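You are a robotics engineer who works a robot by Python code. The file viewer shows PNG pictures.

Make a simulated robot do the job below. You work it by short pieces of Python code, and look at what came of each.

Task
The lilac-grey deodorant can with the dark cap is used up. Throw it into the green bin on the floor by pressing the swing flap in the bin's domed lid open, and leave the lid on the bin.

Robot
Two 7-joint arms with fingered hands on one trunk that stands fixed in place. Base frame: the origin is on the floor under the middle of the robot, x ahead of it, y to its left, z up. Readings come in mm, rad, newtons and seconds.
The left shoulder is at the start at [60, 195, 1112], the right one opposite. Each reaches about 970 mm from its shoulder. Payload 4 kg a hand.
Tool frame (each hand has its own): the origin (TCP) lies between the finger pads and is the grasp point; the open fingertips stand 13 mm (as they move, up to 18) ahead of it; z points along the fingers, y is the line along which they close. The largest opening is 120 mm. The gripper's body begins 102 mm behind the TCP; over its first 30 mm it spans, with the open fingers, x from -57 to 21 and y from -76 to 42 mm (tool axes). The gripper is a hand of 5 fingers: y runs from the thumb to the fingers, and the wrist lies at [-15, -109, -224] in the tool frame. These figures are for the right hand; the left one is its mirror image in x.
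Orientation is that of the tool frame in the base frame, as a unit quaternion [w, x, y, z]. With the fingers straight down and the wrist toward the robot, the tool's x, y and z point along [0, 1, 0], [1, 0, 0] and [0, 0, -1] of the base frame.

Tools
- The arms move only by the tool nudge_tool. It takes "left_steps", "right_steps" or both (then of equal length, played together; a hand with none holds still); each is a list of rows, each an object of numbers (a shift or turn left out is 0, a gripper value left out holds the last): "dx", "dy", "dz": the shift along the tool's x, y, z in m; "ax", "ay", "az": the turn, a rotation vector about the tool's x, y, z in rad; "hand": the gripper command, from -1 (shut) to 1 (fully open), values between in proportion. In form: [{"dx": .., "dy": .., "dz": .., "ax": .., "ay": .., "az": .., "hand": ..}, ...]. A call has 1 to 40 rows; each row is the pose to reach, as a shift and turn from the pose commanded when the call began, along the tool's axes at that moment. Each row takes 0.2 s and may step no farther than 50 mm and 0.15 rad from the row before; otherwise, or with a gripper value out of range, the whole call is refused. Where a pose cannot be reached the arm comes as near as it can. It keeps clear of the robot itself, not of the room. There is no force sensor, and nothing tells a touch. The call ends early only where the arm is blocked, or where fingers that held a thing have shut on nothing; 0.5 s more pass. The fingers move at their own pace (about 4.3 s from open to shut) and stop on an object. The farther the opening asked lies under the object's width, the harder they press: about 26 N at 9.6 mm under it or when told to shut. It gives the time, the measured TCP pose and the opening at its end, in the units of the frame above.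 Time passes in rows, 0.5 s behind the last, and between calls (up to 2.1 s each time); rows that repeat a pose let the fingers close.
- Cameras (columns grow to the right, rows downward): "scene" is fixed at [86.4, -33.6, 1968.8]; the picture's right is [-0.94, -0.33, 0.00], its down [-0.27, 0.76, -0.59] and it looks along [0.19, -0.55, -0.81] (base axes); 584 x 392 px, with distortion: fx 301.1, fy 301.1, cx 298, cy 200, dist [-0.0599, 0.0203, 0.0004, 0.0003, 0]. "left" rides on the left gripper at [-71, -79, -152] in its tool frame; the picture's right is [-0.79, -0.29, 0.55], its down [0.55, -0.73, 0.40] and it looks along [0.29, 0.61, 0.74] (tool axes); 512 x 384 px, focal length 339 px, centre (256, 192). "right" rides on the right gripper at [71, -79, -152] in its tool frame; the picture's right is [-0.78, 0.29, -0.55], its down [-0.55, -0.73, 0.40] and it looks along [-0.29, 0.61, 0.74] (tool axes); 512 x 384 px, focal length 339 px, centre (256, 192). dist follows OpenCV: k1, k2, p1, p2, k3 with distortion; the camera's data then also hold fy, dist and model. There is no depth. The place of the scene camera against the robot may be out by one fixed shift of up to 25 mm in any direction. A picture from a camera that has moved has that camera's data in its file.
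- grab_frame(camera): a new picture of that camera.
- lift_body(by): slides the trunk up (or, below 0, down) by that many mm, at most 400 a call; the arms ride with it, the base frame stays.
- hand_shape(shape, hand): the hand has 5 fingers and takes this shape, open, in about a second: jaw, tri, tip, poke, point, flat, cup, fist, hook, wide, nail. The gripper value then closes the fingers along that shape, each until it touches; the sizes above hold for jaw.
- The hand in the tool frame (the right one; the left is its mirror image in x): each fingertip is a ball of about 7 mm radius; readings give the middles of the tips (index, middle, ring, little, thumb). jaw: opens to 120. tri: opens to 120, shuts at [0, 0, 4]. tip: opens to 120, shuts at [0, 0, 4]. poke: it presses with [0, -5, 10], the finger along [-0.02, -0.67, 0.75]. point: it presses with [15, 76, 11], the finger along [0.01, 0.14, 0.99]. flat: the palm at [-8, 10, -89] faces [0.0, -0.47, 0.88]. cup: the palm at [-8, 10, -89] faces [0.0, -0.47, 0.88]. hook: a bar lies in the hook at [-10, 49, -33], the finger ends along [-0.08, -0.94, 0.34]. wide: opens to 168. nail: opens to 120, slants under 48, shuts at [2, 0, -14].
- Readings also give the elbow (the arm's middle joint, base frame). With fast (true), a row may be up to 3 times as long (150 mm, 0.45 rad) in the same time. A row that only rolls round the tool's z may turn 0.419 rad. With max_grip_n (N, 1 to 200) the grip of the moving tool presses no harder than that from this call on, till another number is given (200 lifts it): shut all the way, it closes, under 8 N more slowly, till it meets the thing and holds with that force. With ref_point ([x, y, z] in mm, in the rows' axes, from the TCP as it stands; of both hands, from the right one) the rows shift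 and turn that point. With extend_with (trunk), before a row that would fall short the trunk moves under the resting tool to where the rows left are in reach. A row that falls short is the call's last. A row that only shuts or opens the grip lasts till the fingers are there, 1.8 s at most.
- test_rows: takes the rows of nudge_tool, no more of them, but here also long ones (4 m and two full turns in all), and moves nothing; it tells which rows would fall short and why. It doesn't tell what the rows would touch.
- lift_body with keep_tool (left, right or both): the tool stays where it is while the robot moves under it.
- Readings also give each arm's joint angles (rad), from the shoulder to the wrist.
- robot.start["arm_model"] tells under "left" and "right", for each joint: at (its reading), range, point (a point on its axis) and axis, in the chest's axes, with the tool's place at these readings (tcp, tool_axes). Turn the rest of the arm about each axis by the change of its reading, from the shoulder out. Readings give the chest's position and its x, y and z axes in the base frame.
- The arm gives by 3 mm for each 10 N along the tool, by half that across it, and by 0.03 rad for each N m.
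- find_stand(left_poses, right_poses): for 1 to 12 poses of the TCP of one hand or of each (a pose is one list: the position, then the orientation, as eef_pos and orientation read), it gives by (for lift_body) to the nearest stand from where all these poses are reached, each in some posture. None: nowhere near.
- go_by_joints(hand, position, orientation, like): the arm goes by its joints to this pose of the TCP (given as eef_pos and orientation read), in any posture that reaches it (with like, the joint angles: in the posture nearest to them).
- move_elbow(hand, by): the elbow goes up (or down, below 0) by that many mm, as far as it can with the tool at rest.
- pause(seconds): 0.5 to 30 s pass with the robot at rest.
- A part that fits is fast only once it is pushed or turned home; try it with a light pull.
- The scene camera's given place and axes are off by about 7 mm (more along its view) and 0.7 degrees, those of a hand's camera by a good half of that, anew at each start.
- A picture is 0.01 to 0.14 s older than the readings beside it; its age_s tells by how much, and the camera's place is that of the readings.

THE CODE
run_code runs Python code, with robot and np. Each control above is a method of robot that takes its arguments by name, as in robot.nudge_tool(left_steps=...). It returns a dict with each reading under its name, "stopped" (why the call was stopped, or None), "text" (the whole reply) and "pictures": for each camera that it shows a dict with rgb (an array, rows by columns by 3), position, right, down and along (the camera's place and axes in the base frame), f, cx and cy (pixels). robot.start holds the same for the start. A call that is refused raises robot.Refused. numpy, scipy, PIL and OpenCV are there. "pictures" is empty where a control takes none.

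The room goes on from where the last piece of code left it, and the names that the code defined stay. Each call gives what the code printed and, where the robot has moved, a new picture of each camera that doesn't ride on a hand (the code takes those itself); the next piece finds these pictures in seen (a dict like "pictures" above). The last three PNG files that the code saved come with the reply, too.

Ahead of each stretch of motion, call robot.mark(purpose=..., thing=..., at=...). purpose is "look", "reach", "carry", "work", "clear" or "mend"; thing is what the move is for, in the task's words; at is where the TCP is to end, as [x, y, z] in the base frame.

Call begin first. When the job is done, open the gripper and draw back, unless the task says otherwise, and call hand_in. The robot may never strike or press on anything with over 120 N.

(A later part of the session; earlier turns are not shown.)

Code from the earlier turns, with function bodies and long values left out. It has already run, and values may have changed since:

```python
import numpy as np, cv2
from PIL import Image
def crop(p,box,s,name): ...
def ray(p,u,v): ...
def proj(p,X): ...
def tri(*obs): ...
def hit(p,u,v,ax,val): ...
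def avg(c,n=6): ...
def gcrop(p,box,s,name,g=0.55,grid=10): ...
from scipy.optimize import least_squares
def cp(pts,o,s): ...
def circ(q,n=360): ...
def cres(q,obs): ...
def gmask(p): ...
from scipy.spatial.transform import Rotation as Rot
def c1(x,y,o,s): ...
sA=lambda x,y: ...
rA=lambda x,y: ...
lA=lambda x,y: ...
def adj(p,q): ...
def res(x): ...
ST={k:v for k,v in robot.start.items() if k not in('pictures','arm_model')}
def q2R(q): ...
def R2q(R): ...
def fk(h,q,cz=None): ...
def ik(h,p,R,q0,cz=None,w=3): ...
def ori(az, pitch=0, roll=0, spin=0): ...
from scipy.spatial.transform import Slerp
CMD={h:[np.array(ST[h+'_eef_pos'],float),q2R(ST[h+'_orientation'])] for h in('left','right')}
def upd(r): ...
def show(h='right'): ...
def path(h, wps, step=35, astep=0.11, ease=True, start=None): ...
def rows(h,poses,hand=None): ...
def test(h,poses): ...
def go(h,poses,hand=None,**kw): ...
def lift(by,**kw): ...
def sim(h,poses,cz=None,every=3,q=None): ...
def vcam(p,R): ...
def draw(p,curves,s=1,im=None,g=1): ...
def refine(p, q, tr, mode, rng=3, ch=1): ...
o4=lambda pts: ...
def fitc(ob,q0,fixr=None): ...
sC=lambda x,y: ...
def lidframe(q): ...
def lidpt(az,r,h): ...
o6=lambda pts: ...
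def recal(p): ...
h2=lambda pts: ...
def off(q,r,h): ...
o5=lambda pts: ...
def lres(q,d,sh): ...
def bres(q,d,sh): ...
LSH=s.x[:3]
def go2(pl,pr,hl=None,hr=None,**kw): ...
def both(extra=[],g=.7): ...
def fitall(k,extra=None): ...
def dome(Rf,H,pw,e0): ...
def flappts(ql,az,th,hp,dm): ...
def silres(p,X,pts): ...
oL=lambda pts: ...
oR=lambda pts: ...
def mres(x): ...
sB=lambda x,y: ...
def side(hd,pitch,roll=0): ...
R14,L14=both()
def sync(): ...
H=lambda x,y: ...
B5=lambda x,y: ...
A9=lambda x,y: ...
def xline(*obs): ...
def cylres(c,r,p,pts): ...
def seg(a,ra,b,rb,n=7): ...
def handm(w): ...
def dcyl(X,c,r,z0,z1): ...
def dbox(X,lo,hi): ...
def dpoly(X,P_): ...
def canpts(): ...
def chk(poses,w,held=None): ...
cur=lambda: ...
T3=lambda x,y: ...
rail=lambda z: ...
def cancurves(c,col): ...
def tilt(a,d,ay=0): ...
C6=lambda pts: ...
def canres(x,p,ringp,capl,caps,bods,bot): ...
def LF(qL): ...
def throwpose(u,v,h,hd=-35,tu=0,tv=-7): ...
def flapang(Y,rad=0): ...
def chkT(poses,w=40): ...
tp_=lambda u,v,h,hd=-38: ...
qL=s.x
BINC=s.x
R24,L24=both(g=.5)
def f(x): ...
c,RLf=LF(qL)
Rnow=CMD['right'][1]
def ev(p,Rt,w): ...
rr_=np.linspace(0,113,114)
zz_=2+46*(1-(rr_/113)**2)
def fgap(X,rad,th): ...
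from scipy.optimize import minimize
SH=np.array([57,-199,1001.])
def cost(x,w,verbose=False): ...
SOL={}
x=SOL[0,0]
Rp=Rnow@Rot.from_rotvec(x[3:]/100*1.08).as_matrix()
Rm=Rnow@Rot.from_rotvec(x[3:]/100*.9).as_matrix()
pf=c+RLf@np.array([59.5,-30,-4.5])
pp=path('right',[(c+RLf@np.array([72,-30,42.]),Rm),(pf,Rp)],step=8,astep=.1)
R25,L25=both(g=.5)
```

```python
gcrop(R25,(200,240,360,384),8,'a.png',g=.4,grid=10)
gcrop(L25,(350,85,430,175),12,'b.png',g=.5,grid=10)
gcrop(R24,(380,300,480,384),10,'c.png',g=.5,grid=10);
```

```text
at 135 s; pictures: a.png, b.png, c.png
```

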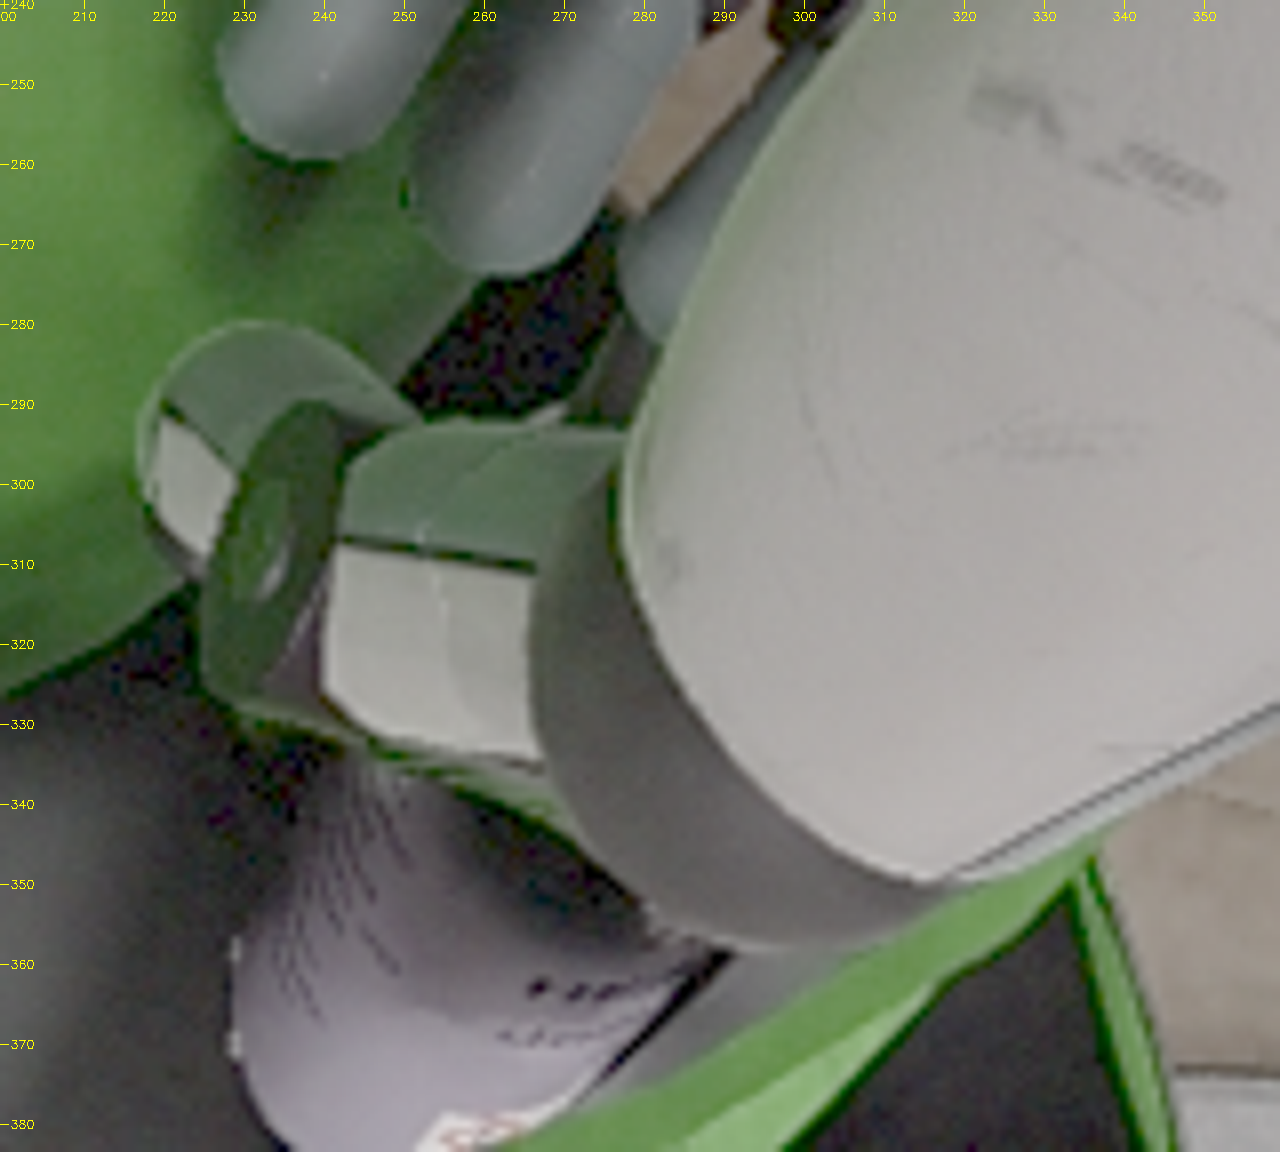

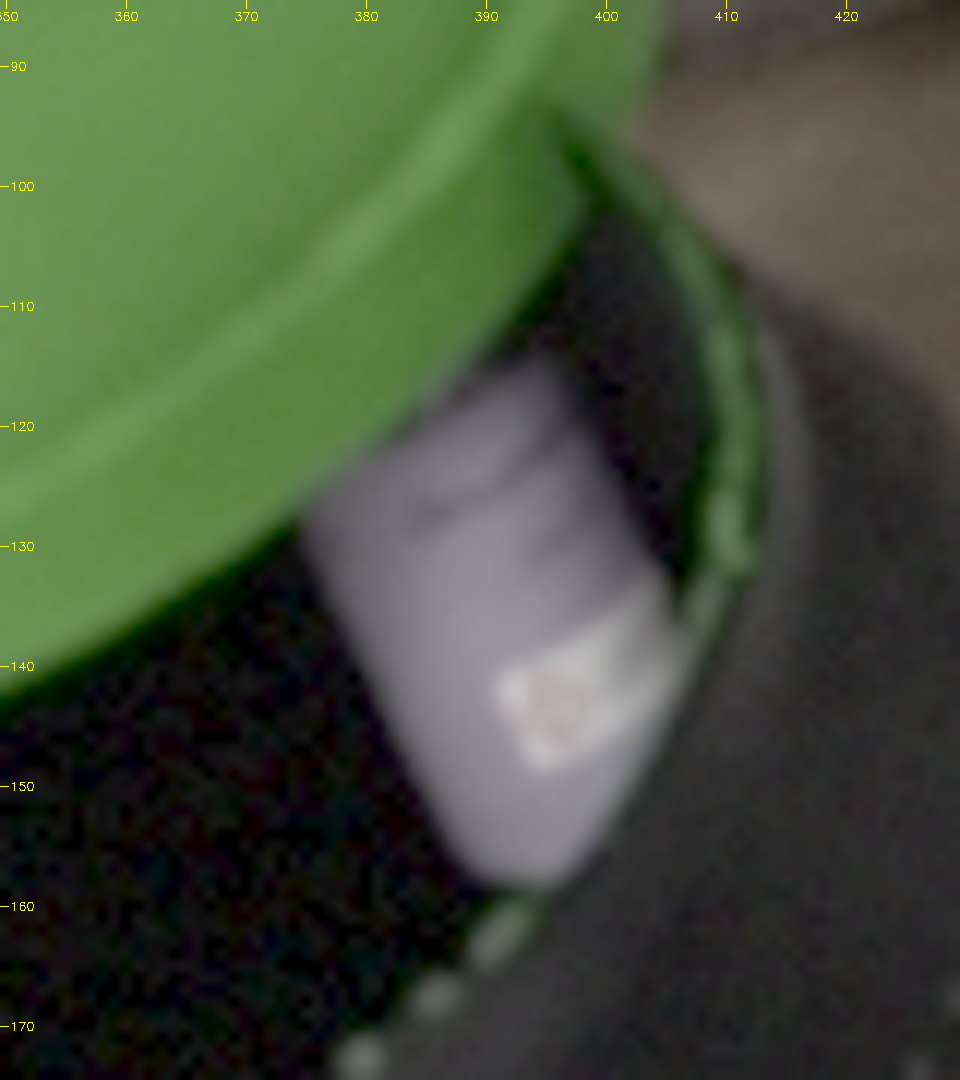

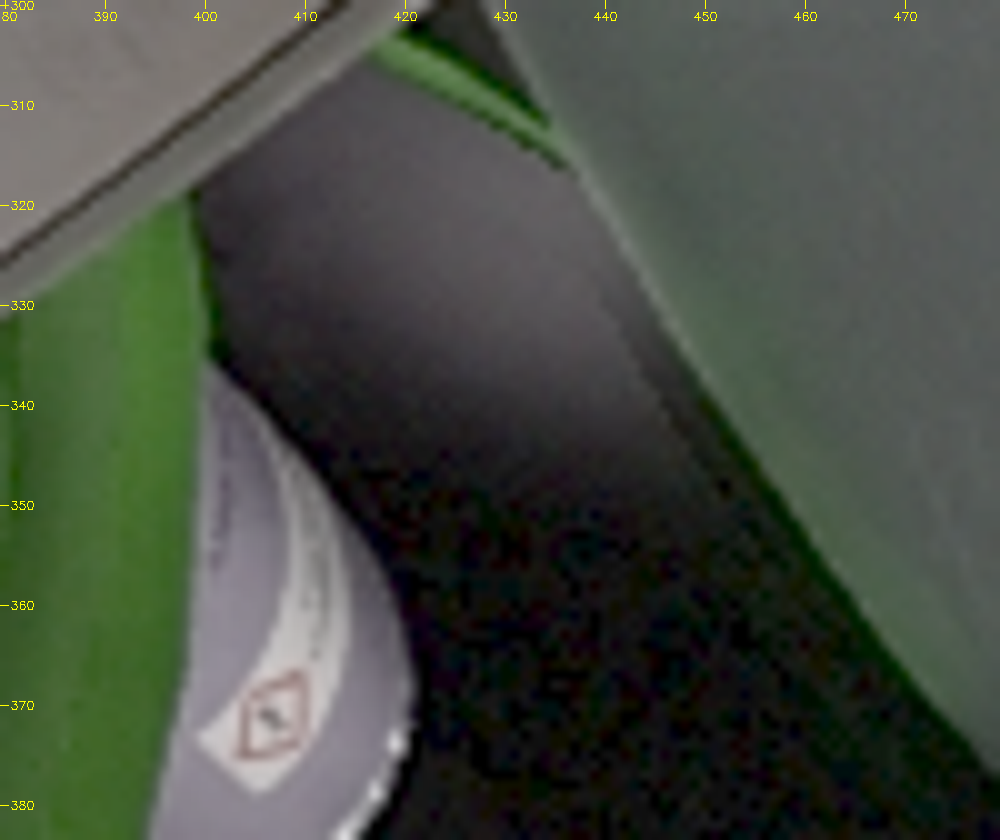

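```python
a8=lambda pts:cp(pts,(200,240),8);b12=lambda pts:cp(pts,(350,85),12);c10=lambda pts:cp(pts,(380,300),10)
def f(x):
    b=x[:3];a=np.array([x[3],x[4],1]);a/=np.linalg.norm(a);out=[]
    for p,pts in [(R25,a8([(232,1000),(240,1070),(280,1145)])),(R24,c10([(405,630),(412,710),(385,795),(355,835)])),(L25,b12([(480,880),(540,887)]))]:
        for uv in pts:
            o,d=ray(p,*uv);t=(b-o)@a/(d@a);out.append(np.linalg.norm(o+t*d-b)-22.3)
    for p,pts in [(R25,a8([(275,885),(325,795),(690,985),(610,1070)])),(R24,c10([(235,385),(330,495)])),(L25,b12([(310,560),(400,760),(570,400),(650,560)]))]:
        for uv in pts:
            o,d=ray(p,*uv);n=np.cross(a,d);n/=np.linalg.norm(n);out.append(abs(n@(b-o))-22.3)
    return out
s=least_squares(f,[582,-392,172,0,-.2],x_scale=[5,5,5,.03,.03]);print(s.x,np.round(s.fun,1))
cb_=s.x[:3];ca_=np.array([*s.x[3:],1]);ca_/=np.linalg.norm(ca_)
for h in (0,60,90,115,130,174):
    X=cb_+h*ca_;Y=RLf.T@(X-c);print(h,X.round(),'r in bin',(np.linalg.norm(X[:2]-BINC)+22.3).round(),'lid',Y.round(),'r in lid',(np.hypot(*Y[:2])+22.3).round())
sync();print('tips in lid',((np.array(ST['right_fingertips'])@CMD['right'][1].T+CMD['right'][0]-c)@RLf).round())
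print(RLf.T@CMD['right'][1])
```

```text
[ 577.151 -388.192  168.564    0.074   -0.246] [-1.1 -1.  -0.7 -0.2 -0.3 -0.5 -0.6  2.2  0.2 -1.4 -1.7 -1.  -0.   0.7  0.4  0.8  3.6  0.7  0.6]
0 [ 577. -388.  169.] r in bin 100.0 lid [ 109.  -20. -213.] r in lid 133.0
60 [ 581. -402.  227.] r in bin 105.0 lid [ 104.  -17. -154.] r in lid 128.0
90 [ 584. -410.  256.] r in bin 109.0 lid [ 102.  -15. -124.] r in lid 126.0
115 [ 585. -416.  280.] r in bin 112.0 lid [100. -14. -99.] r in lid 123.0
130 [ 587. -419.  294.] r in bin 114.0 lid [ 99. -13. -84.] r in lid 122.0
174 [ 590. -430.  337.] r in bin 121.0 lid [ 95. -11. -40.] r in lid 118.0
tips in lid [[ 49. -21.  -7.]
 [ 64. -16. -15.]
 [ 80. -10. -16.]
 [ 96.  -2.  -6.]
 [ 62. -45.  -7.]]
[[-0.887 -0.325 -0.328]
 [-0.29   0.945 -0.151]
 [ 0.359 -0.038 -0.932]]
at 135 s; pictures: none, as the robot has not moved
```

```python
Rnow=CMD['right'][1];pnow=CMD['right'][0]
capA=RLf.T@(cb_+135*ca_-c);capB=RLf.T@(cb_+174*ca_-c)
def dcap(X):
    a=(capB-capA)/np.linalg.norm(capB-capA);h=(X-capB)@a;r=np.linalg.norm(X-capB-np.outer(h,a),axis=1)-18.5
    return np.where((r>0)&(h>0),np.hypot(r,h),np.maximum(r,h))
def tpose(t,Rt,w): return (c+RLf@np.array(t,float)-Rt@np.array([0,-w/2-7.5,4]),Rt)
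def rep(p,Rt,w):
    dw,X,rad=ev(p,Rt,w);th=next((t for t in range(20,75) if fgap(X,rad,t)[0]>=0),99);dc=dcap(X)-rad
    return 'wall %d flap %d capT %d capF %d reach %d'%(dw,th,dc[100:].min(),dc[:100].min(),np.linalg.norm(p+Rt@[-15,-109,-224]-SH))
for w in (70,100):
  for ax in (-25,-35,-45):
    for ay in (0,-12):
      for az in (0,20):
        Rt=Rnow@Rot.from_euler('ZYX',[az,ay,ax],degrees=True).as_matrix()
        print(w,ax,ay,az,rep(*tpose((80,-42,-51),Rt,w),w),'|',rep(*tpose((85,-20,-51),Rt,w),w))
```

```text
70 -25 0 0 wall -17 flap 41 capT 8 capF 30 reach 699 | wall -15 flap 35 capT -13 capF 50 reach 693
70 -25 0 20 wall -13 flap 35 capT 8 capF 25 reach 727 | wall -11 flap 35 capT -12 capF 47 reach 721
70 -25 -12 0 wall -8 flap 47 capT 8 capF 33 reach 718 | wall -6 flap 38 capT -13 capF 51 reach 712
70 -25 -12 20 wall -10 flap 35 capT 8 capF 26 reach 749 | wall -10 flap 35 capT -12 capF 47 reach 743
70 -35 0 0 wall -16 flap 35 capT 8 capF 32 reach 721 | wall -18 flap 35 capT -13 capF 49 reach 715
70 -35 0 20 wall -18 flap 35 capT 8 capF 26 reach 754 | wall -13 flap 35 capT -12 capF 46 reach 747
70 -35 -12 0 wall -16 flap 40 capT 8 capF 36 reach 736 | wall -11 flap 35 capT -12 capF 51 reach 729
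70 -35 -12 20 wall -10 flap 35 capT 8 capF 29 reach 771 | wall -10 flap 35 capT -12 capF 47 reach 764
70 -45 0 0 wall -14 flap 35 capT 8 capF 35 reach 750 | wall -17 flap 35 capT -12 capF 49 reach 742
70 -45 0 20 wall -17 flap 35 capT 8 capF 30 reach 785 | wall -15 flap 35 capT -12 capF 46 reach 777
70 -45 -12 0 wall -16 flap 35 capT 8 capF 41 reach 760 | wall -16 flap 35 capT -12 capF 52 reach 752
70 -45 -12 20 wall -13 flap 35 capT 8 capF 34 reach 797 | wall -6 flap 35 capT -12 capF 48 reach 789
100 -25 0 0 wall -12 flap 35 capT 7 capF 60 reach 696 | wall -12 flap 35 capT -13 capF 80 reach 691
100 -25 0 20 wall -10 flap 35 capT 8 capF 55 reach 722 | wall -9 flap 35 capT -12 capF 77 reach 716
100 -25 -12 0 wall -5 flap 42 capT 8 capF 63 reach 716 | wall -6 flap 35 capT -13 capF 81 reach 710
100 -25 -12 20 wall -9 flap 35 capT 8 capF 56 reach 745 | wall -6 flap 35 capT -12 capF 77 reach 739
100 -35 0 0 wall -17 flap 35 capT 8 capF 61 reach 715 | wall -16 flap 35 capT -13 capF 79 reach 709
100 -35 0 20 wall -13 flap 35 capT 8 capF 56 reach 746 | wall -11 flap 35 capT -12 capF 76 reach 739
100 -35 -12 0 wall -9 flap 35 capT 8 capF 65 reach 732 | wall -6 flap 35 capT -12 capF 81 reach 725
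100 -35 -12 20 wall -6 flap 35 capT 8 capF 58 reach 764 | wall -8 flap 35 capT -12 capF 77 reach 758
100 -45 0 0 wall -14 flap 35 capT 8 capF 64 reach 741 | wall -16 flap 35 capT -12 capF 79 reach 734
100 -45 0 20 wall -17 flap 35 capT 8 capF 59 reach 775 | wall -14 flap 35 capT -12 capF 76 reach 767
100 -45 -12 0 wall -17 flap 35 capT 8 capF 69 reach 753 | wall -13 flap 35 capT -12 capF 82 reach 746
100 -45 -12 20 wall -8 flap 35 capT 8 capF 62 reach 789 | wall -3 flap 35 capT -12 capF 78 reach 781
at 135 s; pictures: none, as the robot has not moved
```

```python
RLn=lidframe(off(qL,0,0))[1]
def fpose(t,Rt,w,k): return (c+RLf@np.array(t,float)-Rt@handm(w)[k,:3],Rt)
for k in (25,50):
 for w in (60,90):
  for hd in (-50,-70):
    for pt in (5,20):
      for ro in (0,-12):
        Rt=RLn@ori(hd,pt,ro)
        print(k,w,hd,pt,ro,rep(*fpose((74,-40,-51),Rt,w,k),w),'|',rep(*fpose((84,-22,-51),Rt,w,k),w))
```

```text
25 60 -50 5 0 wall 13 flap 44 capT 53 capF -5 reach 646 | wall 13 flap 40 capT 45 capF -12 reach 638
25 60 -50 5 -12 wall 12 flap 46 capT 53 capF -4 reach 668 | wall 12 flap 42 capT 44 capF -9 reach 658
25 60 -50 20 0 wall 7 flap 41 capT 48 capF -5 reach 647 | wall 5 flap 37 capT 39 capF -13 reach 638
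25 60 -50 20 -12 wall 1 flap 43 capT 48 capF -4 reach 669 | wall 5 flap 40 capT 39 capF -10 reach 660
25 60 -70 5 0 wall 11 flap 49 capT 64 capF -6 reach 675 | wall 5 flap 44 capT 51 capF -13 reach 665
25 60 -70 5 -12 wall 8 flap 55 capT 64 capF -3 reach 709 | wall 5 flap 49 capT 50 capF -10 reach 698
25 60 -70 20 0 wall 5 flap 45 capT 60 capF -6 reach 684 | wall 0 flap 41 capT 45 capF -13 reach 674
25 60 -70 20 -12 wall 8 flap 48 capT 59 capF -3 reach 718 | wall 2 flap 44 capT 45 capF -10 reach 707
25 90 -50 5 0 wall 14 flap 44 capT 67 capF -5 reach 637 | wall 10 flap 40 capT 63 capF -12 reach 628
25 90 -50 5 -12 wall 7 flap 45 capT 72 capF -4 reach 659 | wall 10 flap 42 capT 65 capF -9 reach 649
25 90 -50 20 0 wall 0 flap 41 capT 66 capF -5 reach 642 | wall 0 flap 37 capT 62 capF -13 reach 633
25 90 -50 20 -12 wall -5 flap 43 capT 70 capF -4 reach 664 | wall -4 flap 40 capT 64 capF -10 reach 655
25 90 -70 5 0 wall 10 flap 48 capT 76 capF -6 reach 669 | wall 4 flap 44 capT 67 capF -13 reach 659
25 90 -70 5 -12 wall 14 flap 50 capT 81 capF -3 reach 703 | wall 7 flap 46 capT 69 capF -10 reach 692
25 90 -70 20 0 wall 0 flap 45 capT 77 capF -6 reach 682 | wall -4 flap 41 capT 67 capF -13 reach 672
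25 90 -70 20 -12 wall 0 flap 48 capT 82 capF -3 reach 716 | wall 2 flap 44 capT 69 capF -10 reach 705
50 60 -50 5 0 wall 11 flap 48 capT 59 capF -2 reach 656 | wall 10 flap 44 capT 50 capF -9 reach 647
50 60 -50 5 -12 wall 5 flap 50 capT 61 capF 1 reach 680 | wall 8 flap 47 capT 50 capF -9 reach 670
50 60 -50 20 0 wall 1 flap 44 capT 58 capF -3 reach 657 | wall 5 flap 41 capT 45 capF -9 reach 648
50 60 -50 20 -12 wall -5 flap 47 capT 55 capF 0 reach 682 | wall -2 flap 44 capT 42 capF -9 reach 673
50 60 -70 5 0 wall 7 flap 59 capT 68 capF -2 reach 688 | wall 4 flap 54 capT 55 capF -10 reach 678
50 60 -70 5 -12 wall 3 flap 65 capT 71 capF 2 reach 724 | wall -1 flap 60 capT 55 capF -9 reach 713
50 60 -70 20 0 wall 6 flap 53 capT 68 capF -1 reach 698 | wall 4 flap 49 capT 51 capF -10 reach 688
50 60 -70 20 -12 wall 2 flap 56 capT 65 capF 2 reach 734 | wall 5 flap 52 capT 49 capF -9 reach 723
50 90 -50 5 0 wall 7 flap 46 capT 70 capF -2 reach 646 | wall 11 flap 44 capT 63 capF -9 reach 637
50 90 -50 5 -12 wall -2 flap 48 capT 75 capF 1 reach 671 | wall 2 flap 45 capT 65 capF -9 reach 661
50 90 -50 20 0 wall -5 flap 44 capT 70 capF -3 reach 652 | wall -4 flap 41 capT 62 capF -9 reach 643
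50 90 -50 20 -12 wall -11 flap 47 capT 75 capF 0 reach 678 | wall -8 flap 44 capT 65 capF -9 reach 668
50 90 -70 5 0 wall 12 flap 55 capT 79 capF -2 reach 682 | wall 9 flap 51 capT 67 capF -10 reach 672
50 90 -70 5 -12 wall 7 flap 59 capT 84 capF 2 reach 718 | wall 10 flap 55 capT 70 capF -9 reach 707
50 90 -70 20 0 wall 0 flap 53 capT 80 capF -1 reach 696 | wall -2 flap 49 capT 67 capF -10 reach 685
50 90 -70 20 -12 wall -7 flap 55 capT 85 capF 2 reach 732 | wall -1 flap 52 capT 70 capF -9 reach 721
at 135 s; pictures: none, as the robot has not moved
```

```python
Rq=RLn@ori(-52,7,-7);w=62
A_=fpose((62,-57,12),Rq,w,25);B_=fpose((63,-57,-52),Rq,w,25);C_=fpose((79,-27,-54),Rq,w,25)
Rh=Slerp([0,1],Rot.from_matrix([Rnow,Rq]))(.4).as_matrix()
pp=path('right',[(c+RLf@np.array([66,-48,30.]),Rh),A_,B_],step=12,astep=.11)
pp+=path('right',[C_],step=6,start=pp[-1],ease=False)
for i,(p,Rt) in enumerate(pp):
    wi_=min(13+5*i,w);print(i,p.round(),wi_,rep(p,Rt,wi_))
```

```text
0 [ 632. -432.  377.] 13 wall 13 flap 50 capT 39 capF 24 reach 657
1 [ 633. -430.  388.] 18 wall 18 flap 44 capT 48 capF 36 reach 651
2 [ 634. -427.  401.] 23 wall 23 flap 32 capT 60 capF 50 reach 643
3 [ 634. -422.  408.] 28 wall 21 flap 23 capT 66 capF 59 reach 639
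4 [ 634. -416.  408.] 33 wall 15 flap 22 capT 67 capF 60 reach 638
5 [ 632. -406.  407.] 38 wall 9 flap 20 capT 68 capF 60 reach 636
6 [ 630. -395.  405.] 43 wall 10 flap 20 capT 71 capF 58 reach 634
7 [ 628. -384.  402.] 48 wall 17 flap 20 capT 74 capF 56 reach 633
8 [ 627. -376.  399.] 53 wall 21 flap 20 capT 76 capF 55 reach 633
9 [ 626. -372.  395.] 58 wall 18 flap 20 capT 77 capF 53 reach 635
10 [ 625. -369.  388.] 62 wall 17 flap 23 capT 77 capF 46 reach 638
11 [ 625. -367.  377.] 62 wall 17 flap 29 capT 74 capF 37 reach 643
12 [ 624. -365.  365.] 62 wall 17 flap 36 capT 72 capF 27 reach 651
13 [ 624. -364.  350.] 62 wall 19 flap 43 capT 70 capF 18 reach 659
14 [ 624. -363.  340.] 62 wall 13 flap 47 capT 68 capF 12 reach 666
15 [ 624. -363.  334.] 62 wall 11 flap 48 capT 67 capF 7 reach 670
16 [ 619. -366.  333.] 62 wall 13 flap 48 capT 63 capF 4 reach 667
17 [ 615. -370.  333.] 62 wall 13 flap 48 capT 59 capF 3 reach 665
18 [ 610. -373.  332.] 62 wall 12 flap 47 capT 56 capF -1 reach 663
19 [ 606. -376.  331.] 62 wall 11 flap 46 capT 52 capF -6 reach 660
20 [ 601. -379.  330.] 62 wall 11 flap 46 capT 49 capF -11 reach 658
21 [ 597. -383.  329.] 62 wall 11 flap 45 capT 47 capF -13 reach 656
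at 135 s; pictures: none, as the robot has not moved
```

```python
robot.mark(purpose='mend',thing="the lilac-grey deodorant can",at=list(map(float,C_[0])))
go('right',pp,hand=w/60-1)
R26,L26=both(g=.5)
```

```text
t 140.8 stopped None pos [596.1, -381.4, 330.5] cmd [ 596.5 -382.7  329.4] rot err [-0.33  0.06 -0.22] open 63.0 elbow [363.7, -318.0, 869.1] q [0.494, 1.696, 0.075, 0.824, 1.206, -0.602, -1.101] chest [-1.4, -1.9, 1001.5]
at 141 s; pictures: scene, a.png, b.png
```

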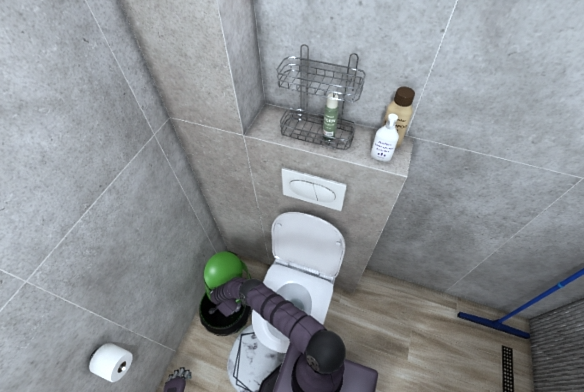

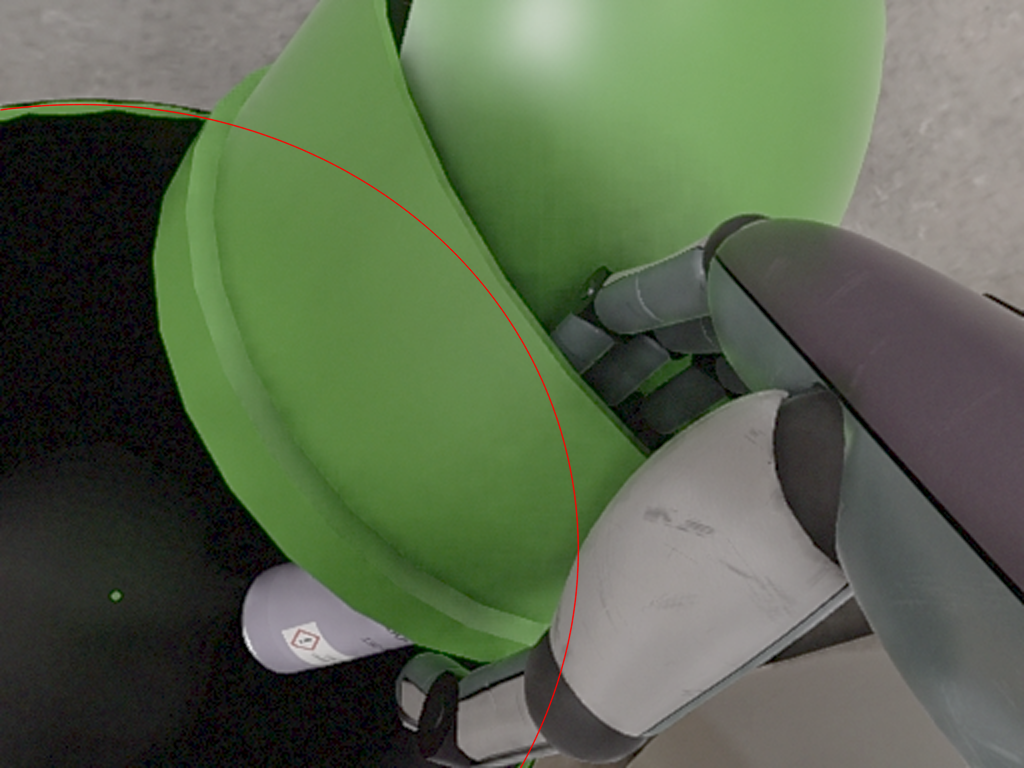

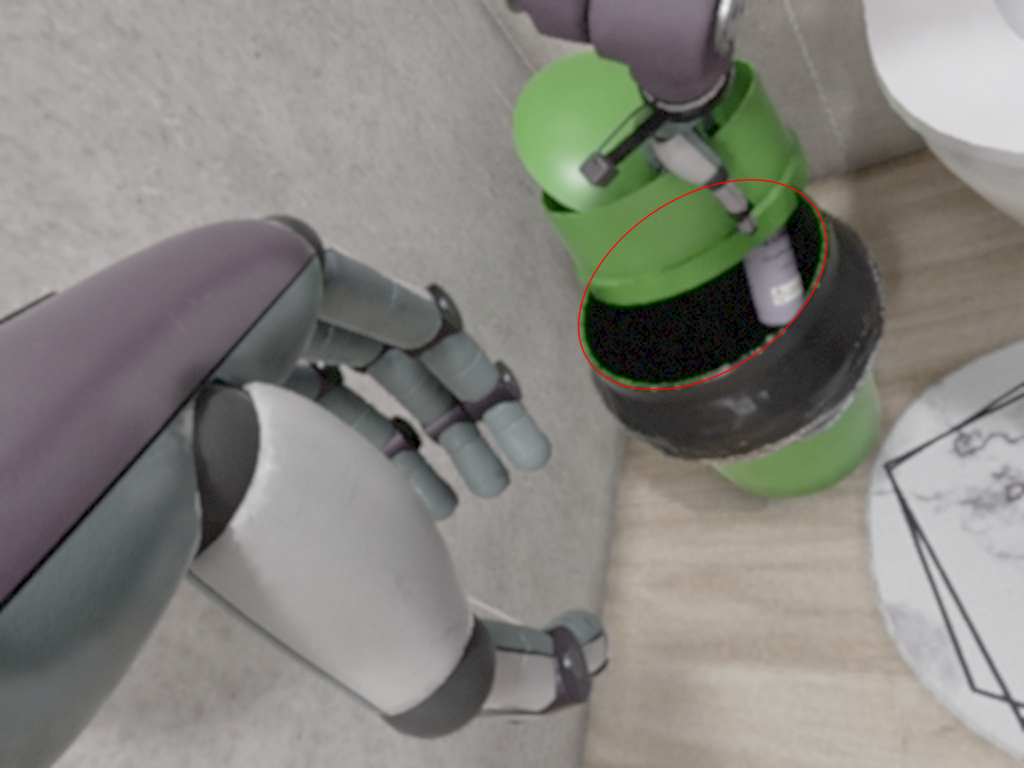

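```python
print(tri((R26,*H(305,639)),(L26,*H(779,296))))
go('right',[(C_[0]+[0,1,-4],Rq),((C_[0]+B_[0])/2+[0,1,-4],Rq),(B_[0]*.8+C_[0]*.2,Rq)])
R27,L27=both(g=.5)
```

```text
(array([ 586.2, -372. ,  205.2]), [0.6, 0.6])
t 142.4 stopped None pos [619.1, -366.1, 334.8] cmd [ 618.4 -367.   333.1] rot err [-0.22  0.1  -0.33] open 63.0 elbow [364.5, -307.0, 861.5] q [0.478, 1.735, 0.122, 0.726, 1.281, -0.623, -1.218] chest [-1.4, -1.9, 1001.5]
at 144 s; pictures: scene, a.png, b.png
```

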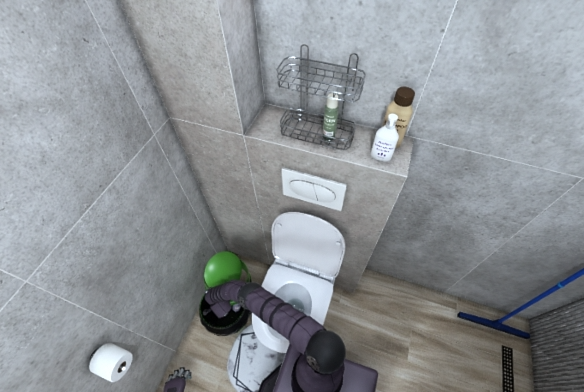

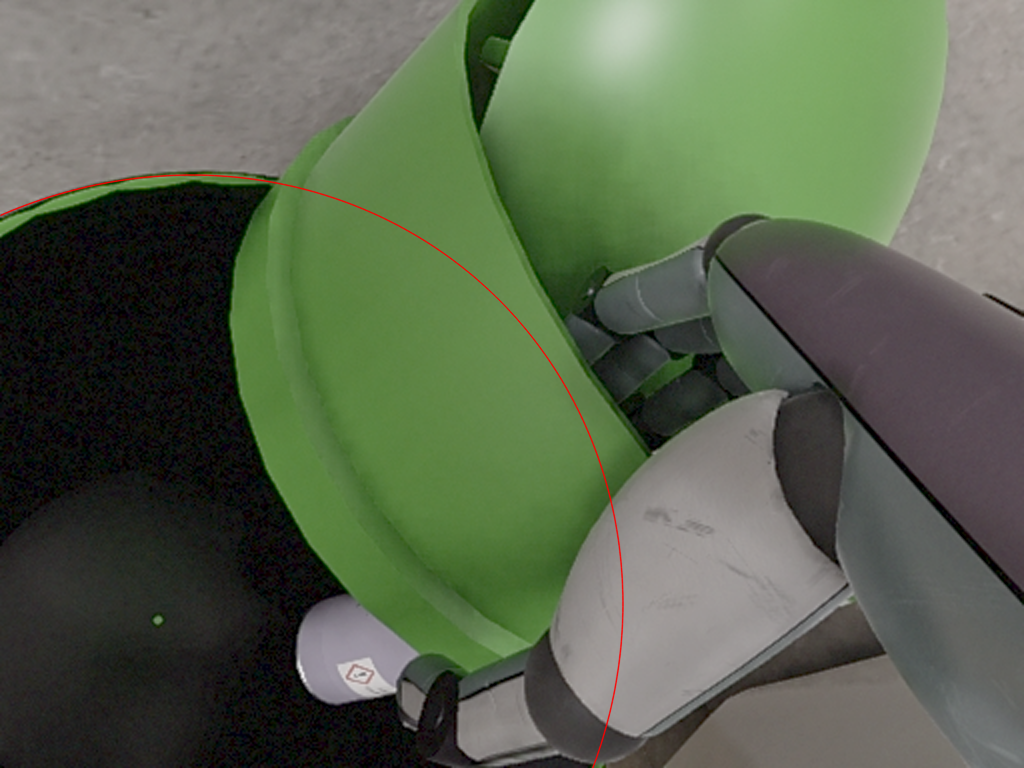

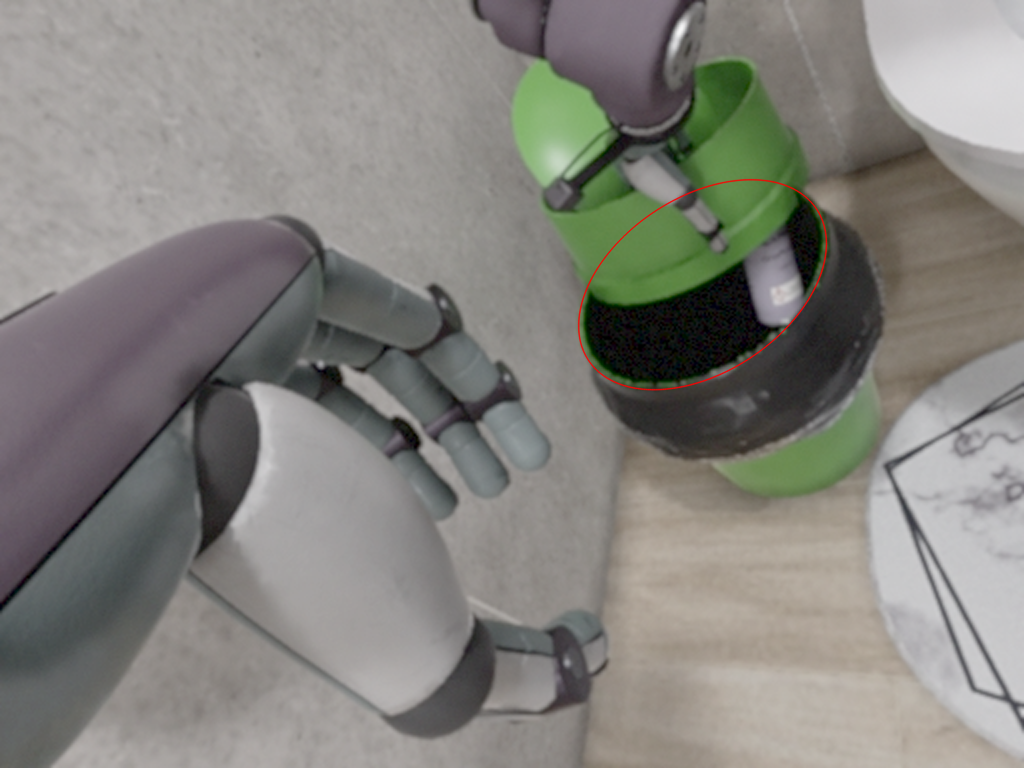

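```python
def canfit(bots,sils,x0):
    def f(x):
        b=x[:3];a=np.array([x[3],x[4],1]);a/=np.linalg.norm(a);out=[]
        for p,pts in bots:
            for uv in pts:
                o,d=ray(p,*uv);t=(b-o)@a/(d@a);out.append(np.linalg.norm(o+t*d-b)-22.3)
        for p,pts in sils:
            for uv in pts:
                o,d=ray(p,*uv);n=np.cross(a,d);n/=np.linalg.norm(n);out.append(abs(n@(b-o))-22.3)
        return out
    s=least_squares(f,x0,x_scale=[5,5,5,.03,.03]);print(s.x,np.round(s.fun,1))
    a=np.array([*s.x[3:],1]);return s.x[:3],a/np.linalg.norm(a)
cb_,ca_=canfit([(R27,h2([(297,650),(305,682),(325,701),(308,612)])),(R26,h2([(243,615),(252,652),(275,671),(256,578)])),(L27,h2([(765,324),(778,325)]))],[(R27,h2([(345,596),(360,700),(390,694)])),(R26,h2([(290,563),(320,667),(400,647)])),(L27,h2([(744,264),(755,305),(789,238),(802,285)]))],[588,-384,169,0,-.3])
print('lean',np.degrees(np.arccos(ca_[2])),'bin',hit(R27,*H(158,620),2,5),tri((R27,*H(158,620)),(R25,*H(353,756)),(R14,*H(148,638))))
BINC=hit(R27,*H(158,620),2,5)[:2]
for h in (0,60,90,115,130,174):
    X=cb_+h*ca_;Y=RLf.T@(X-c);print(h,X.round(),'r in bin',(np.linalg.norm(X[:2]-BINC)+22.3).round(),'lid',Y.round(),'r in lid',(np.hypot(*Y[:2])+22.3).round())
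d27=(R27,h2([(472,15),(468,60),(476,120),(497,200),(540,290),(600,385),(640,442)]),h2([(262,203),(237,255),(229,315),(241,400),(268,475),(305,542),(360,605),(410,645)]))
s=least_squares(lambda q:np.r_[lres(q,d27,LSH),(q[3:]-qL[3:])/.01],qL,x_scale=[5,5,5,.03,.03]);print(s.x,qL,np.std(s.fun))
Image.fromarray(draw(R27,[(circ(off(qL,118.3,0)),(255,0,0)),(circ(off(qL,135,-112)),(255,0,0))]+[(circ(np.r_[cb_+h*ca_,r,ca_[:2]/ca_[2]]),(255,255,0)) for h,r in [(0,22.3),(130,22.3),(174,18.5)]],2,g=.5)).save('a.png')
```

```text
[ 594.42  -382.268  167.291   -0.088   -0.3  ] [-1.5 -1.2  0.  -0.3 -0.6 -0.3  0.4  0.6  2.   0.5 -0.7  0.8  0.2 -0.2  0.9 -0.7  0.6  2.5  1.   1.2]
lean 17.364759649970907 bin [ 642.9 -351.5    5. ] (array([ 642.1, -345.9,   16.6]), [3.4, 4.6, 7.9])
0 [ 594. -382.  167.] r in bin 80.0 lid [  96.  -32. -215.] r in lid 124.0
60 [ 589. -399.  225.] r in bin 94.0 lid [  98.  -22. -156.] r in lid 123.0
90 [ 587. -408.  253.] r in bin 102.0 lid [ 100.  -18. -126.] r in lid 124.0
115 [ 585. -415.  277.] r in bin 109.0 lid [ 101.  -13. -102.] r in lid 124.0
130 [ 583. -419.  291.] r in bin 113.0 lid [101. -11. -87.] r in lid 124.0
174 [ 580. -432.  333.] r in bin 125.0 lid [103.  -4. -44.] r in lid 125.0
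[ 672.866 -493.36   363.88     0.028   -0.155] [ 672.137 -485.997  366.723    0.023   -0.163] 0.8209763899548632
at 144 s; pictures: a.png
```

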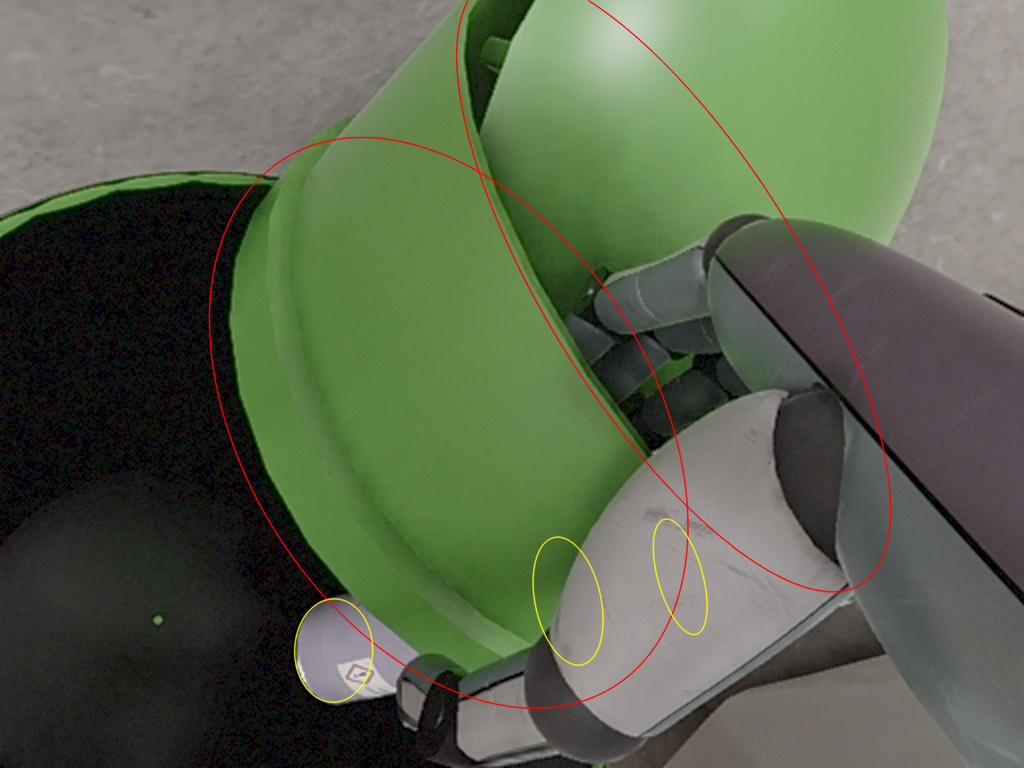

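```python
qL=s.x.copy();qL[:3]=[672.6,-492,365];c,RLf=LF(qL);RLn=lidframe(off(qL,0,0))[1];sync()
capA=RLf.T@(cb_+135*ca_-c);capB=RLf.T@(cb_+174*ca_-c);print(capA,capB);capA[0]=99;capB[0]=100
W1=fpose((88,-40,-53),RLn@ori(-42,7,-7),w,50);W2=fpose((95,-20,-54),RLn@ori(-36,7,-7),w,50);W3=fpose((95,3,-56),RLn@ori(-31,7,-7),w,50)
pp=path('right',[W1,W2,W3],step=9,astep=.07)
back=[fpose((84,-33,-46),RLn@ori(-37,7,-7),w,50),fpose((80,-40,-44),RLn@ori(-41,7,-7),w,50)]
for i,(p,Rt) in enumerate(pp+back):
    Hm=handm(w);Xw=Hm[:,:3]@Rt.T+p
    print(i,p.round(),rep(p,Rt,w),'toilet',(dbox(Xw,(90,-700,0),(462,-260,435))-Hm[:,3]).min().round(),'lowest',(Xw[:,2]-Hm[:,3]).min().round())
```

```text
[104.516 -16.364 -81.395] [106.159  -9.654 -43.012]
0 [ 616. -366.  333.] wall 7 flap 42 capT 67 capF 7 reach 664 toilet 79.0 lowest 320.0
1 [ 611. -365.  330.] wall 3 flap 40 capT 65 capF 3 reach 660 toilet 71.0 lowest 317.0
2 [ 604. -365.  327.] wall -1 flap 38 capT 63 capF -1 reach 653 toilet 59.0 lowest 314.0
3 [ 597. -365.  325.] wall -5 flap 36 capT 62 capF -4 reach 647 toilet 49.0 lowest 312.0
4 [ 590. -369.  324.] wall -5 flap 35 capT 60 capF -4 reach 642 toilet 42.0 lowest 311.0
5 [ 584. -376.  323.] wall -3 flap 34 capT 55 capF -10 reach 638 toilet 35.0 lowest 310.0
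6 [ 578. -382.  322.] wall -2 flap 34 capT 52 capF -17 reach 635 toilet 28.0 lowest 310.0
7 [ 573. -388.  321.] wall 0 flap 35 capT 49 capF -19 reach 634 toilet 23.0 lowest 308.0
8 [ 569. -395.  319.] wall 1 flap 35 capT 46 capF -18 reach 633 toilet 18.0 lowest 306.0
9 [ 566. -400.  318.] wall 2 flap 35 capT 43 capF -19 reach 633 toilet 14.0 lowest 305.0
10 [ 565. -403.  317.] wall 2 flap 36 capT 42 capF -19 reach 633 toilet 13.0 lowest 304.0
11 [ 596. -375.  331.] wall 3 flap 38 capT 53 capF 1 reach 640 toilet 48.0 lowest 318.0
12 [ 605. -370.  333.] wall 4 flap 39 capT 59 capF 6 reach 647 toilet 61.0 lowest 320.0
at 144 s; pictures: none, as the robot has not moved
```

```python
def wallpt(p,Rt,w):
    dw,X,rad=ev(p,Rt,w);d=np.hypot(np.hypot(X[:,0],X[:,1])-120+np.minimum(X[:,2],0)*.05,np.maximum(X[:,2],0))-2-rad;k=d.argmin();return int(k),X[[0,25,50,75]].round().tolist()
W1=fpose((85,-37,-53),RLn@ori(-53,7,-7),w,50);W2=fpose((94,-19,-54),RLn@ori(-48,6,-7),w,50);W3=fpose((95,3,-56),RLn@ori(-39,5,-7),w,50)
pp=path('right',[W1,W2,W3],step=10,astep=.07)
back=[fpose((83,-32,-47),RLn@ori(-46,6,-7),w,50),fpose((78,-38,-45),RLn@ori(-50,7,-7),w,50)]
for i,(p,Rt) in enumerate(pp+back):
    Hm=handm(w);Xw=Hm[:,:3]@Rt.T+p
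    print(i,p.round(),rep(p,Rt,w),'toilet',(dbox(Xw,(90,-700,0),(462,-260,435))-Hm[:,3]).min().round(),wallpt(p,Rt,w))
```

```text
0 [ 617. -366.  332.] wall 7 flap 43 capT 67 capF 5 reach 668 toilet 81.0 (14, [[63.0, -71.0, -55.0], [71.0, -56.0, -53.0], [79.0, -43.0, -46.0], [86.0, -32.0, -29.0]])
1 [ 613. -367.  326.] wall 5 flap 43 capT 64 capF 0 reach 669 toilet 75.0 (14, [[66.0, -68.0, -60.0], [74.0, -53.0, -58.0], [82.0, -40.0, -51.0], [90.0, -29.0, -34.0]])
2 [ 606. -369.  324.] wall 4 flap 41 capT 61 capF -4 reach 665 toilet 67.0 (14, [[71.0, -63.0, -62.0], [79.0, -48.0, -60.0], [87.0, -35.0, -53.0], [94.0, -24.0, -37.0]])
3 [ 597. -374.  323.] wall 5 flap 40 capT 57 capF -7 reach 659 toilet 59.0 (15, [[76.0, -56.0, -63.0], [84.0, -41.0, -61.0], [91.0, -28.0, -54.0], [98.0, -17.0, -37.0]])
4 [ 590. -380.  323.] wall 6 flap 39 capT 53 capF -15 reach 653 toilet 51.0 (15, [[80.0, -49.0, -63.0], [87.0, -34.0, -61.0], [94.0, -20.0, -54.0], [100.0, -8.0, -37.0]])
5 [ 583. -386.  322.] wall 7 flap 38 capT 49 capF -19 reach 648 toilet 43.0 (15, [[83.0, -43.0, -63.0], [89.0, -27.0, -61.0], [95.0, -13.0, -54.0], [101.0, -1.0, -38.0]])
6 [ 577. -393.  320.] wall 8 flap 38 capT 45 capF -18 reach 644 toilet 35.0 (15, [[85.0, -36.0, -64.0], [90.0, -20.0, -62.0], [95.0, -5.0, -55.0], [101.0, 7.0, -38.0]])
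7 [ 573. -398.  319.] wall 8 flap 38 capT 42 capF -17 reach 642 toilet 31.0 (15, [[86.0, -31.0, -65.0], [91.0, -14.0, -63.0], [95.0, 0.0, -56.0], [100.0, 12.0, -39.0]])
8 [ 571. -401.  319.] wall 9 flap 38 capT 41 capF -17 reach 641 toilet 28.0 (15, [[87.0, -28.0, -65.0], [91.0, -12.0, -63.0], [95.0, 3.0, -56.0], [99.0, 15.0, -39.0]])
9 [ 603. -375.  330.] wall 8 flap 41 capT 56 capF 1 reach 654 toilet 64.0 (14, [[71.0, -62.0, -56.0], [77.0, -46.0, -54.0], [83.0, -32.0, -47.0], [89.0, -20.0, -30.0]])
10 [ 613. -371.  332.] wall 10 flap 44 capT 60 capF 5 reach 663 toilet 76.0 (14, [[64.0, -67.0, -54.0], [71.0, -52.0, -52.0], [78.0, -38.0, -45.0], [85.0, -27.0, -28.0]])
at 144 s; pictures: none, as the robot has not moved
```

```python
W1=fpose((88,-38,-48),RLn@ori(-55,0,2),w,75);W2=fpose((97,-19,-49),RLn@ori(-49,0,2),w,75);W3=fpose((98,4,-51),RLn@ori(-41,0,2),w,75)
pp=path('right',[W1,W2,W3],step=10,astep=.07)
back=[fpose((85,-33,-43),RLn@ori(-48,0,2),w,75),fpose((80,-38,-41),RLn@ori(-52,0,2),w,75)]
mn=99
for i,(p,Rt) in enumerate(pp+back):
    Hm=handm(w);Xw=Hm[:,:3]@Rt.T+p;mn=min(mn,ev(p,Rt,w)[0])
    print(i,p.round(),rep(p,Rt,w),'toilet',(dbox(Xw,(90,-700,0),(462,-260,435))-Hm[:,3]).min().round(),wallpt(p,Rt,w))
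if mn>=4:
    robot.mark(purpose='mend',thing="the lilac-grey deodorant can",at=list(map(float,back[-1][0])))
    go('right',pp+back)
    R28,L28=both(g=.5)
```

```text
0 [ 620. -364.  333.] wall 8 flap 43 capT 70 capF 8 reach 667 toilet 83.0 (14, [[62.0, -75.0, -54.0], [70.0, -60.0, -52.0], [78.0, -46.0, -46.0], [85.0, -35.0, -29.0]])
1 [ 620. -360.  331.] wall 5 flap 42 capT 73 capF 6 reach 667 toilet 82.0 (14, [[63.0, -78.0, -58.0], [71.0, -63.0, -57.0], [79.0, -49.0, -51.0], [86.0, -37.0, -35.0]])
2 [ 621. -357.  327.] wall 4 flap 44 capT 70 capF 5 reach 668 toilet 80.0 (14, [[64.0, -80.0, -63.0], [72.0, -65.0, -62.0], [80.0, -51.0, -57.0], [87.0, -39.0, -42.0]])
3 [ 621. -356.  325.] wall 6 flap 46 capT 67 capF 3 reach 668 toilet 78.0 (15, [[64.0, -80.0, -66.0], [72.0, -66.0, -67.0], [80.0, -52.0, -62.0], [88.0, -38.0, -47.0]])
4 [ 617. -358.  324.] wall 6 flap 46 capT 63 capF 0 reach 665 toilet 72.0 (15, [[66.0, -78.0, -67.0], [74.0, -63.0, -68.0], [82.0, -49.0, -63.0], [89.0, -35.0, -49.0]])
5 [ 607. -363.  324.] wall 7 flap 43 capT 58 capF -8 reach 659 toilet 62.0 (15, [[72.0, -71.0, -67.0], [80.0, -56.0, -68.0], [87.0, -41.0, -63.0], [93.0, -27.0, -49.0]])
6 [ 598. -369.  323.] wall 8 flap 41 capT 53 capF -15 reach 653 toilet 53.0 (15, [[78.0, -63.0, -67.0], [84.0, -48.0, -68.0], [91.0, -33.0, -63.0], [97.0, -19.0, -49.0]])
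7 [ 592. -374.  322.] wall 9 flap 41 capT 49 capF -14 reach 650 toilet 46.0 (90, [[81.0, -57.0, -68.0], [87.0, -41.0, -68.0], [93.0, -26.0, -64.0], [98.0, -12.0, -50.0]])
8 [ 585. -380.  320.] wall 8 flap 41 capT 45 capF -18 reach 647 toilet 39.0 (115, [[83.0, -50.0, -69.0], [89.0, -34.0, -69.0], [94.0, -19.0, -65.0], [98.0, -4.0, -50.0]])
9 [ 581. -385.  319.] wall 7 flap 41 capT 42 capF -20 reach 647 toilet 34.0 (115, [[84.0, -45.0, -69.0], [89.0, -29.0, -70.0], [94.0, -14.0, -65.0], [98.0, 1.0, -51.0]])
10 [ 580. -388.  318.] wall 7 flap 41 capT 40 capF -19 reach 646 toilet 32.0 (115, [[85.0, -43.0, -69.0], [89.0, -27.0, -70.0], [94.0, -11.0, -65.0], [98.0, 4.0, -51.0]])
11 [ 614. -362.  330.] wall 8 flap 45 capT 63 capF 1 reach 658 toilet 70.0 (14, [[66.0, -78.0, -61.0], [73.0, -62.0, -62.0], [79.0, -47.0, -57.0], [85.0, -33.0, -43.0]])
12 [ 625. -360.  332.] wall 11 flap 50 capT 68 capF 8 reach 666 toilet 82.0 (14, [[58.0, -82.0, -59.0], [66.0, -66.0, -60.0], [73.0, -52.0, -55.0], [80.0, -38.0, -41.0]])
t 147.6 stopped None pos [623.9, -360.3, 329.2] cmd [ 625.1 -360.1  331.5] rot err [ 0.15  0.06 -0.  ] open 62.3 elbow [347.4, -333.4, 855.4] q [0.583, 1.714, 0.183, 0.712, 1.4, -0.428, -1.368] chest [-1.5, -2.0, 1001.2]
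at 149 s; pictures: scene, a.png, b.png
```

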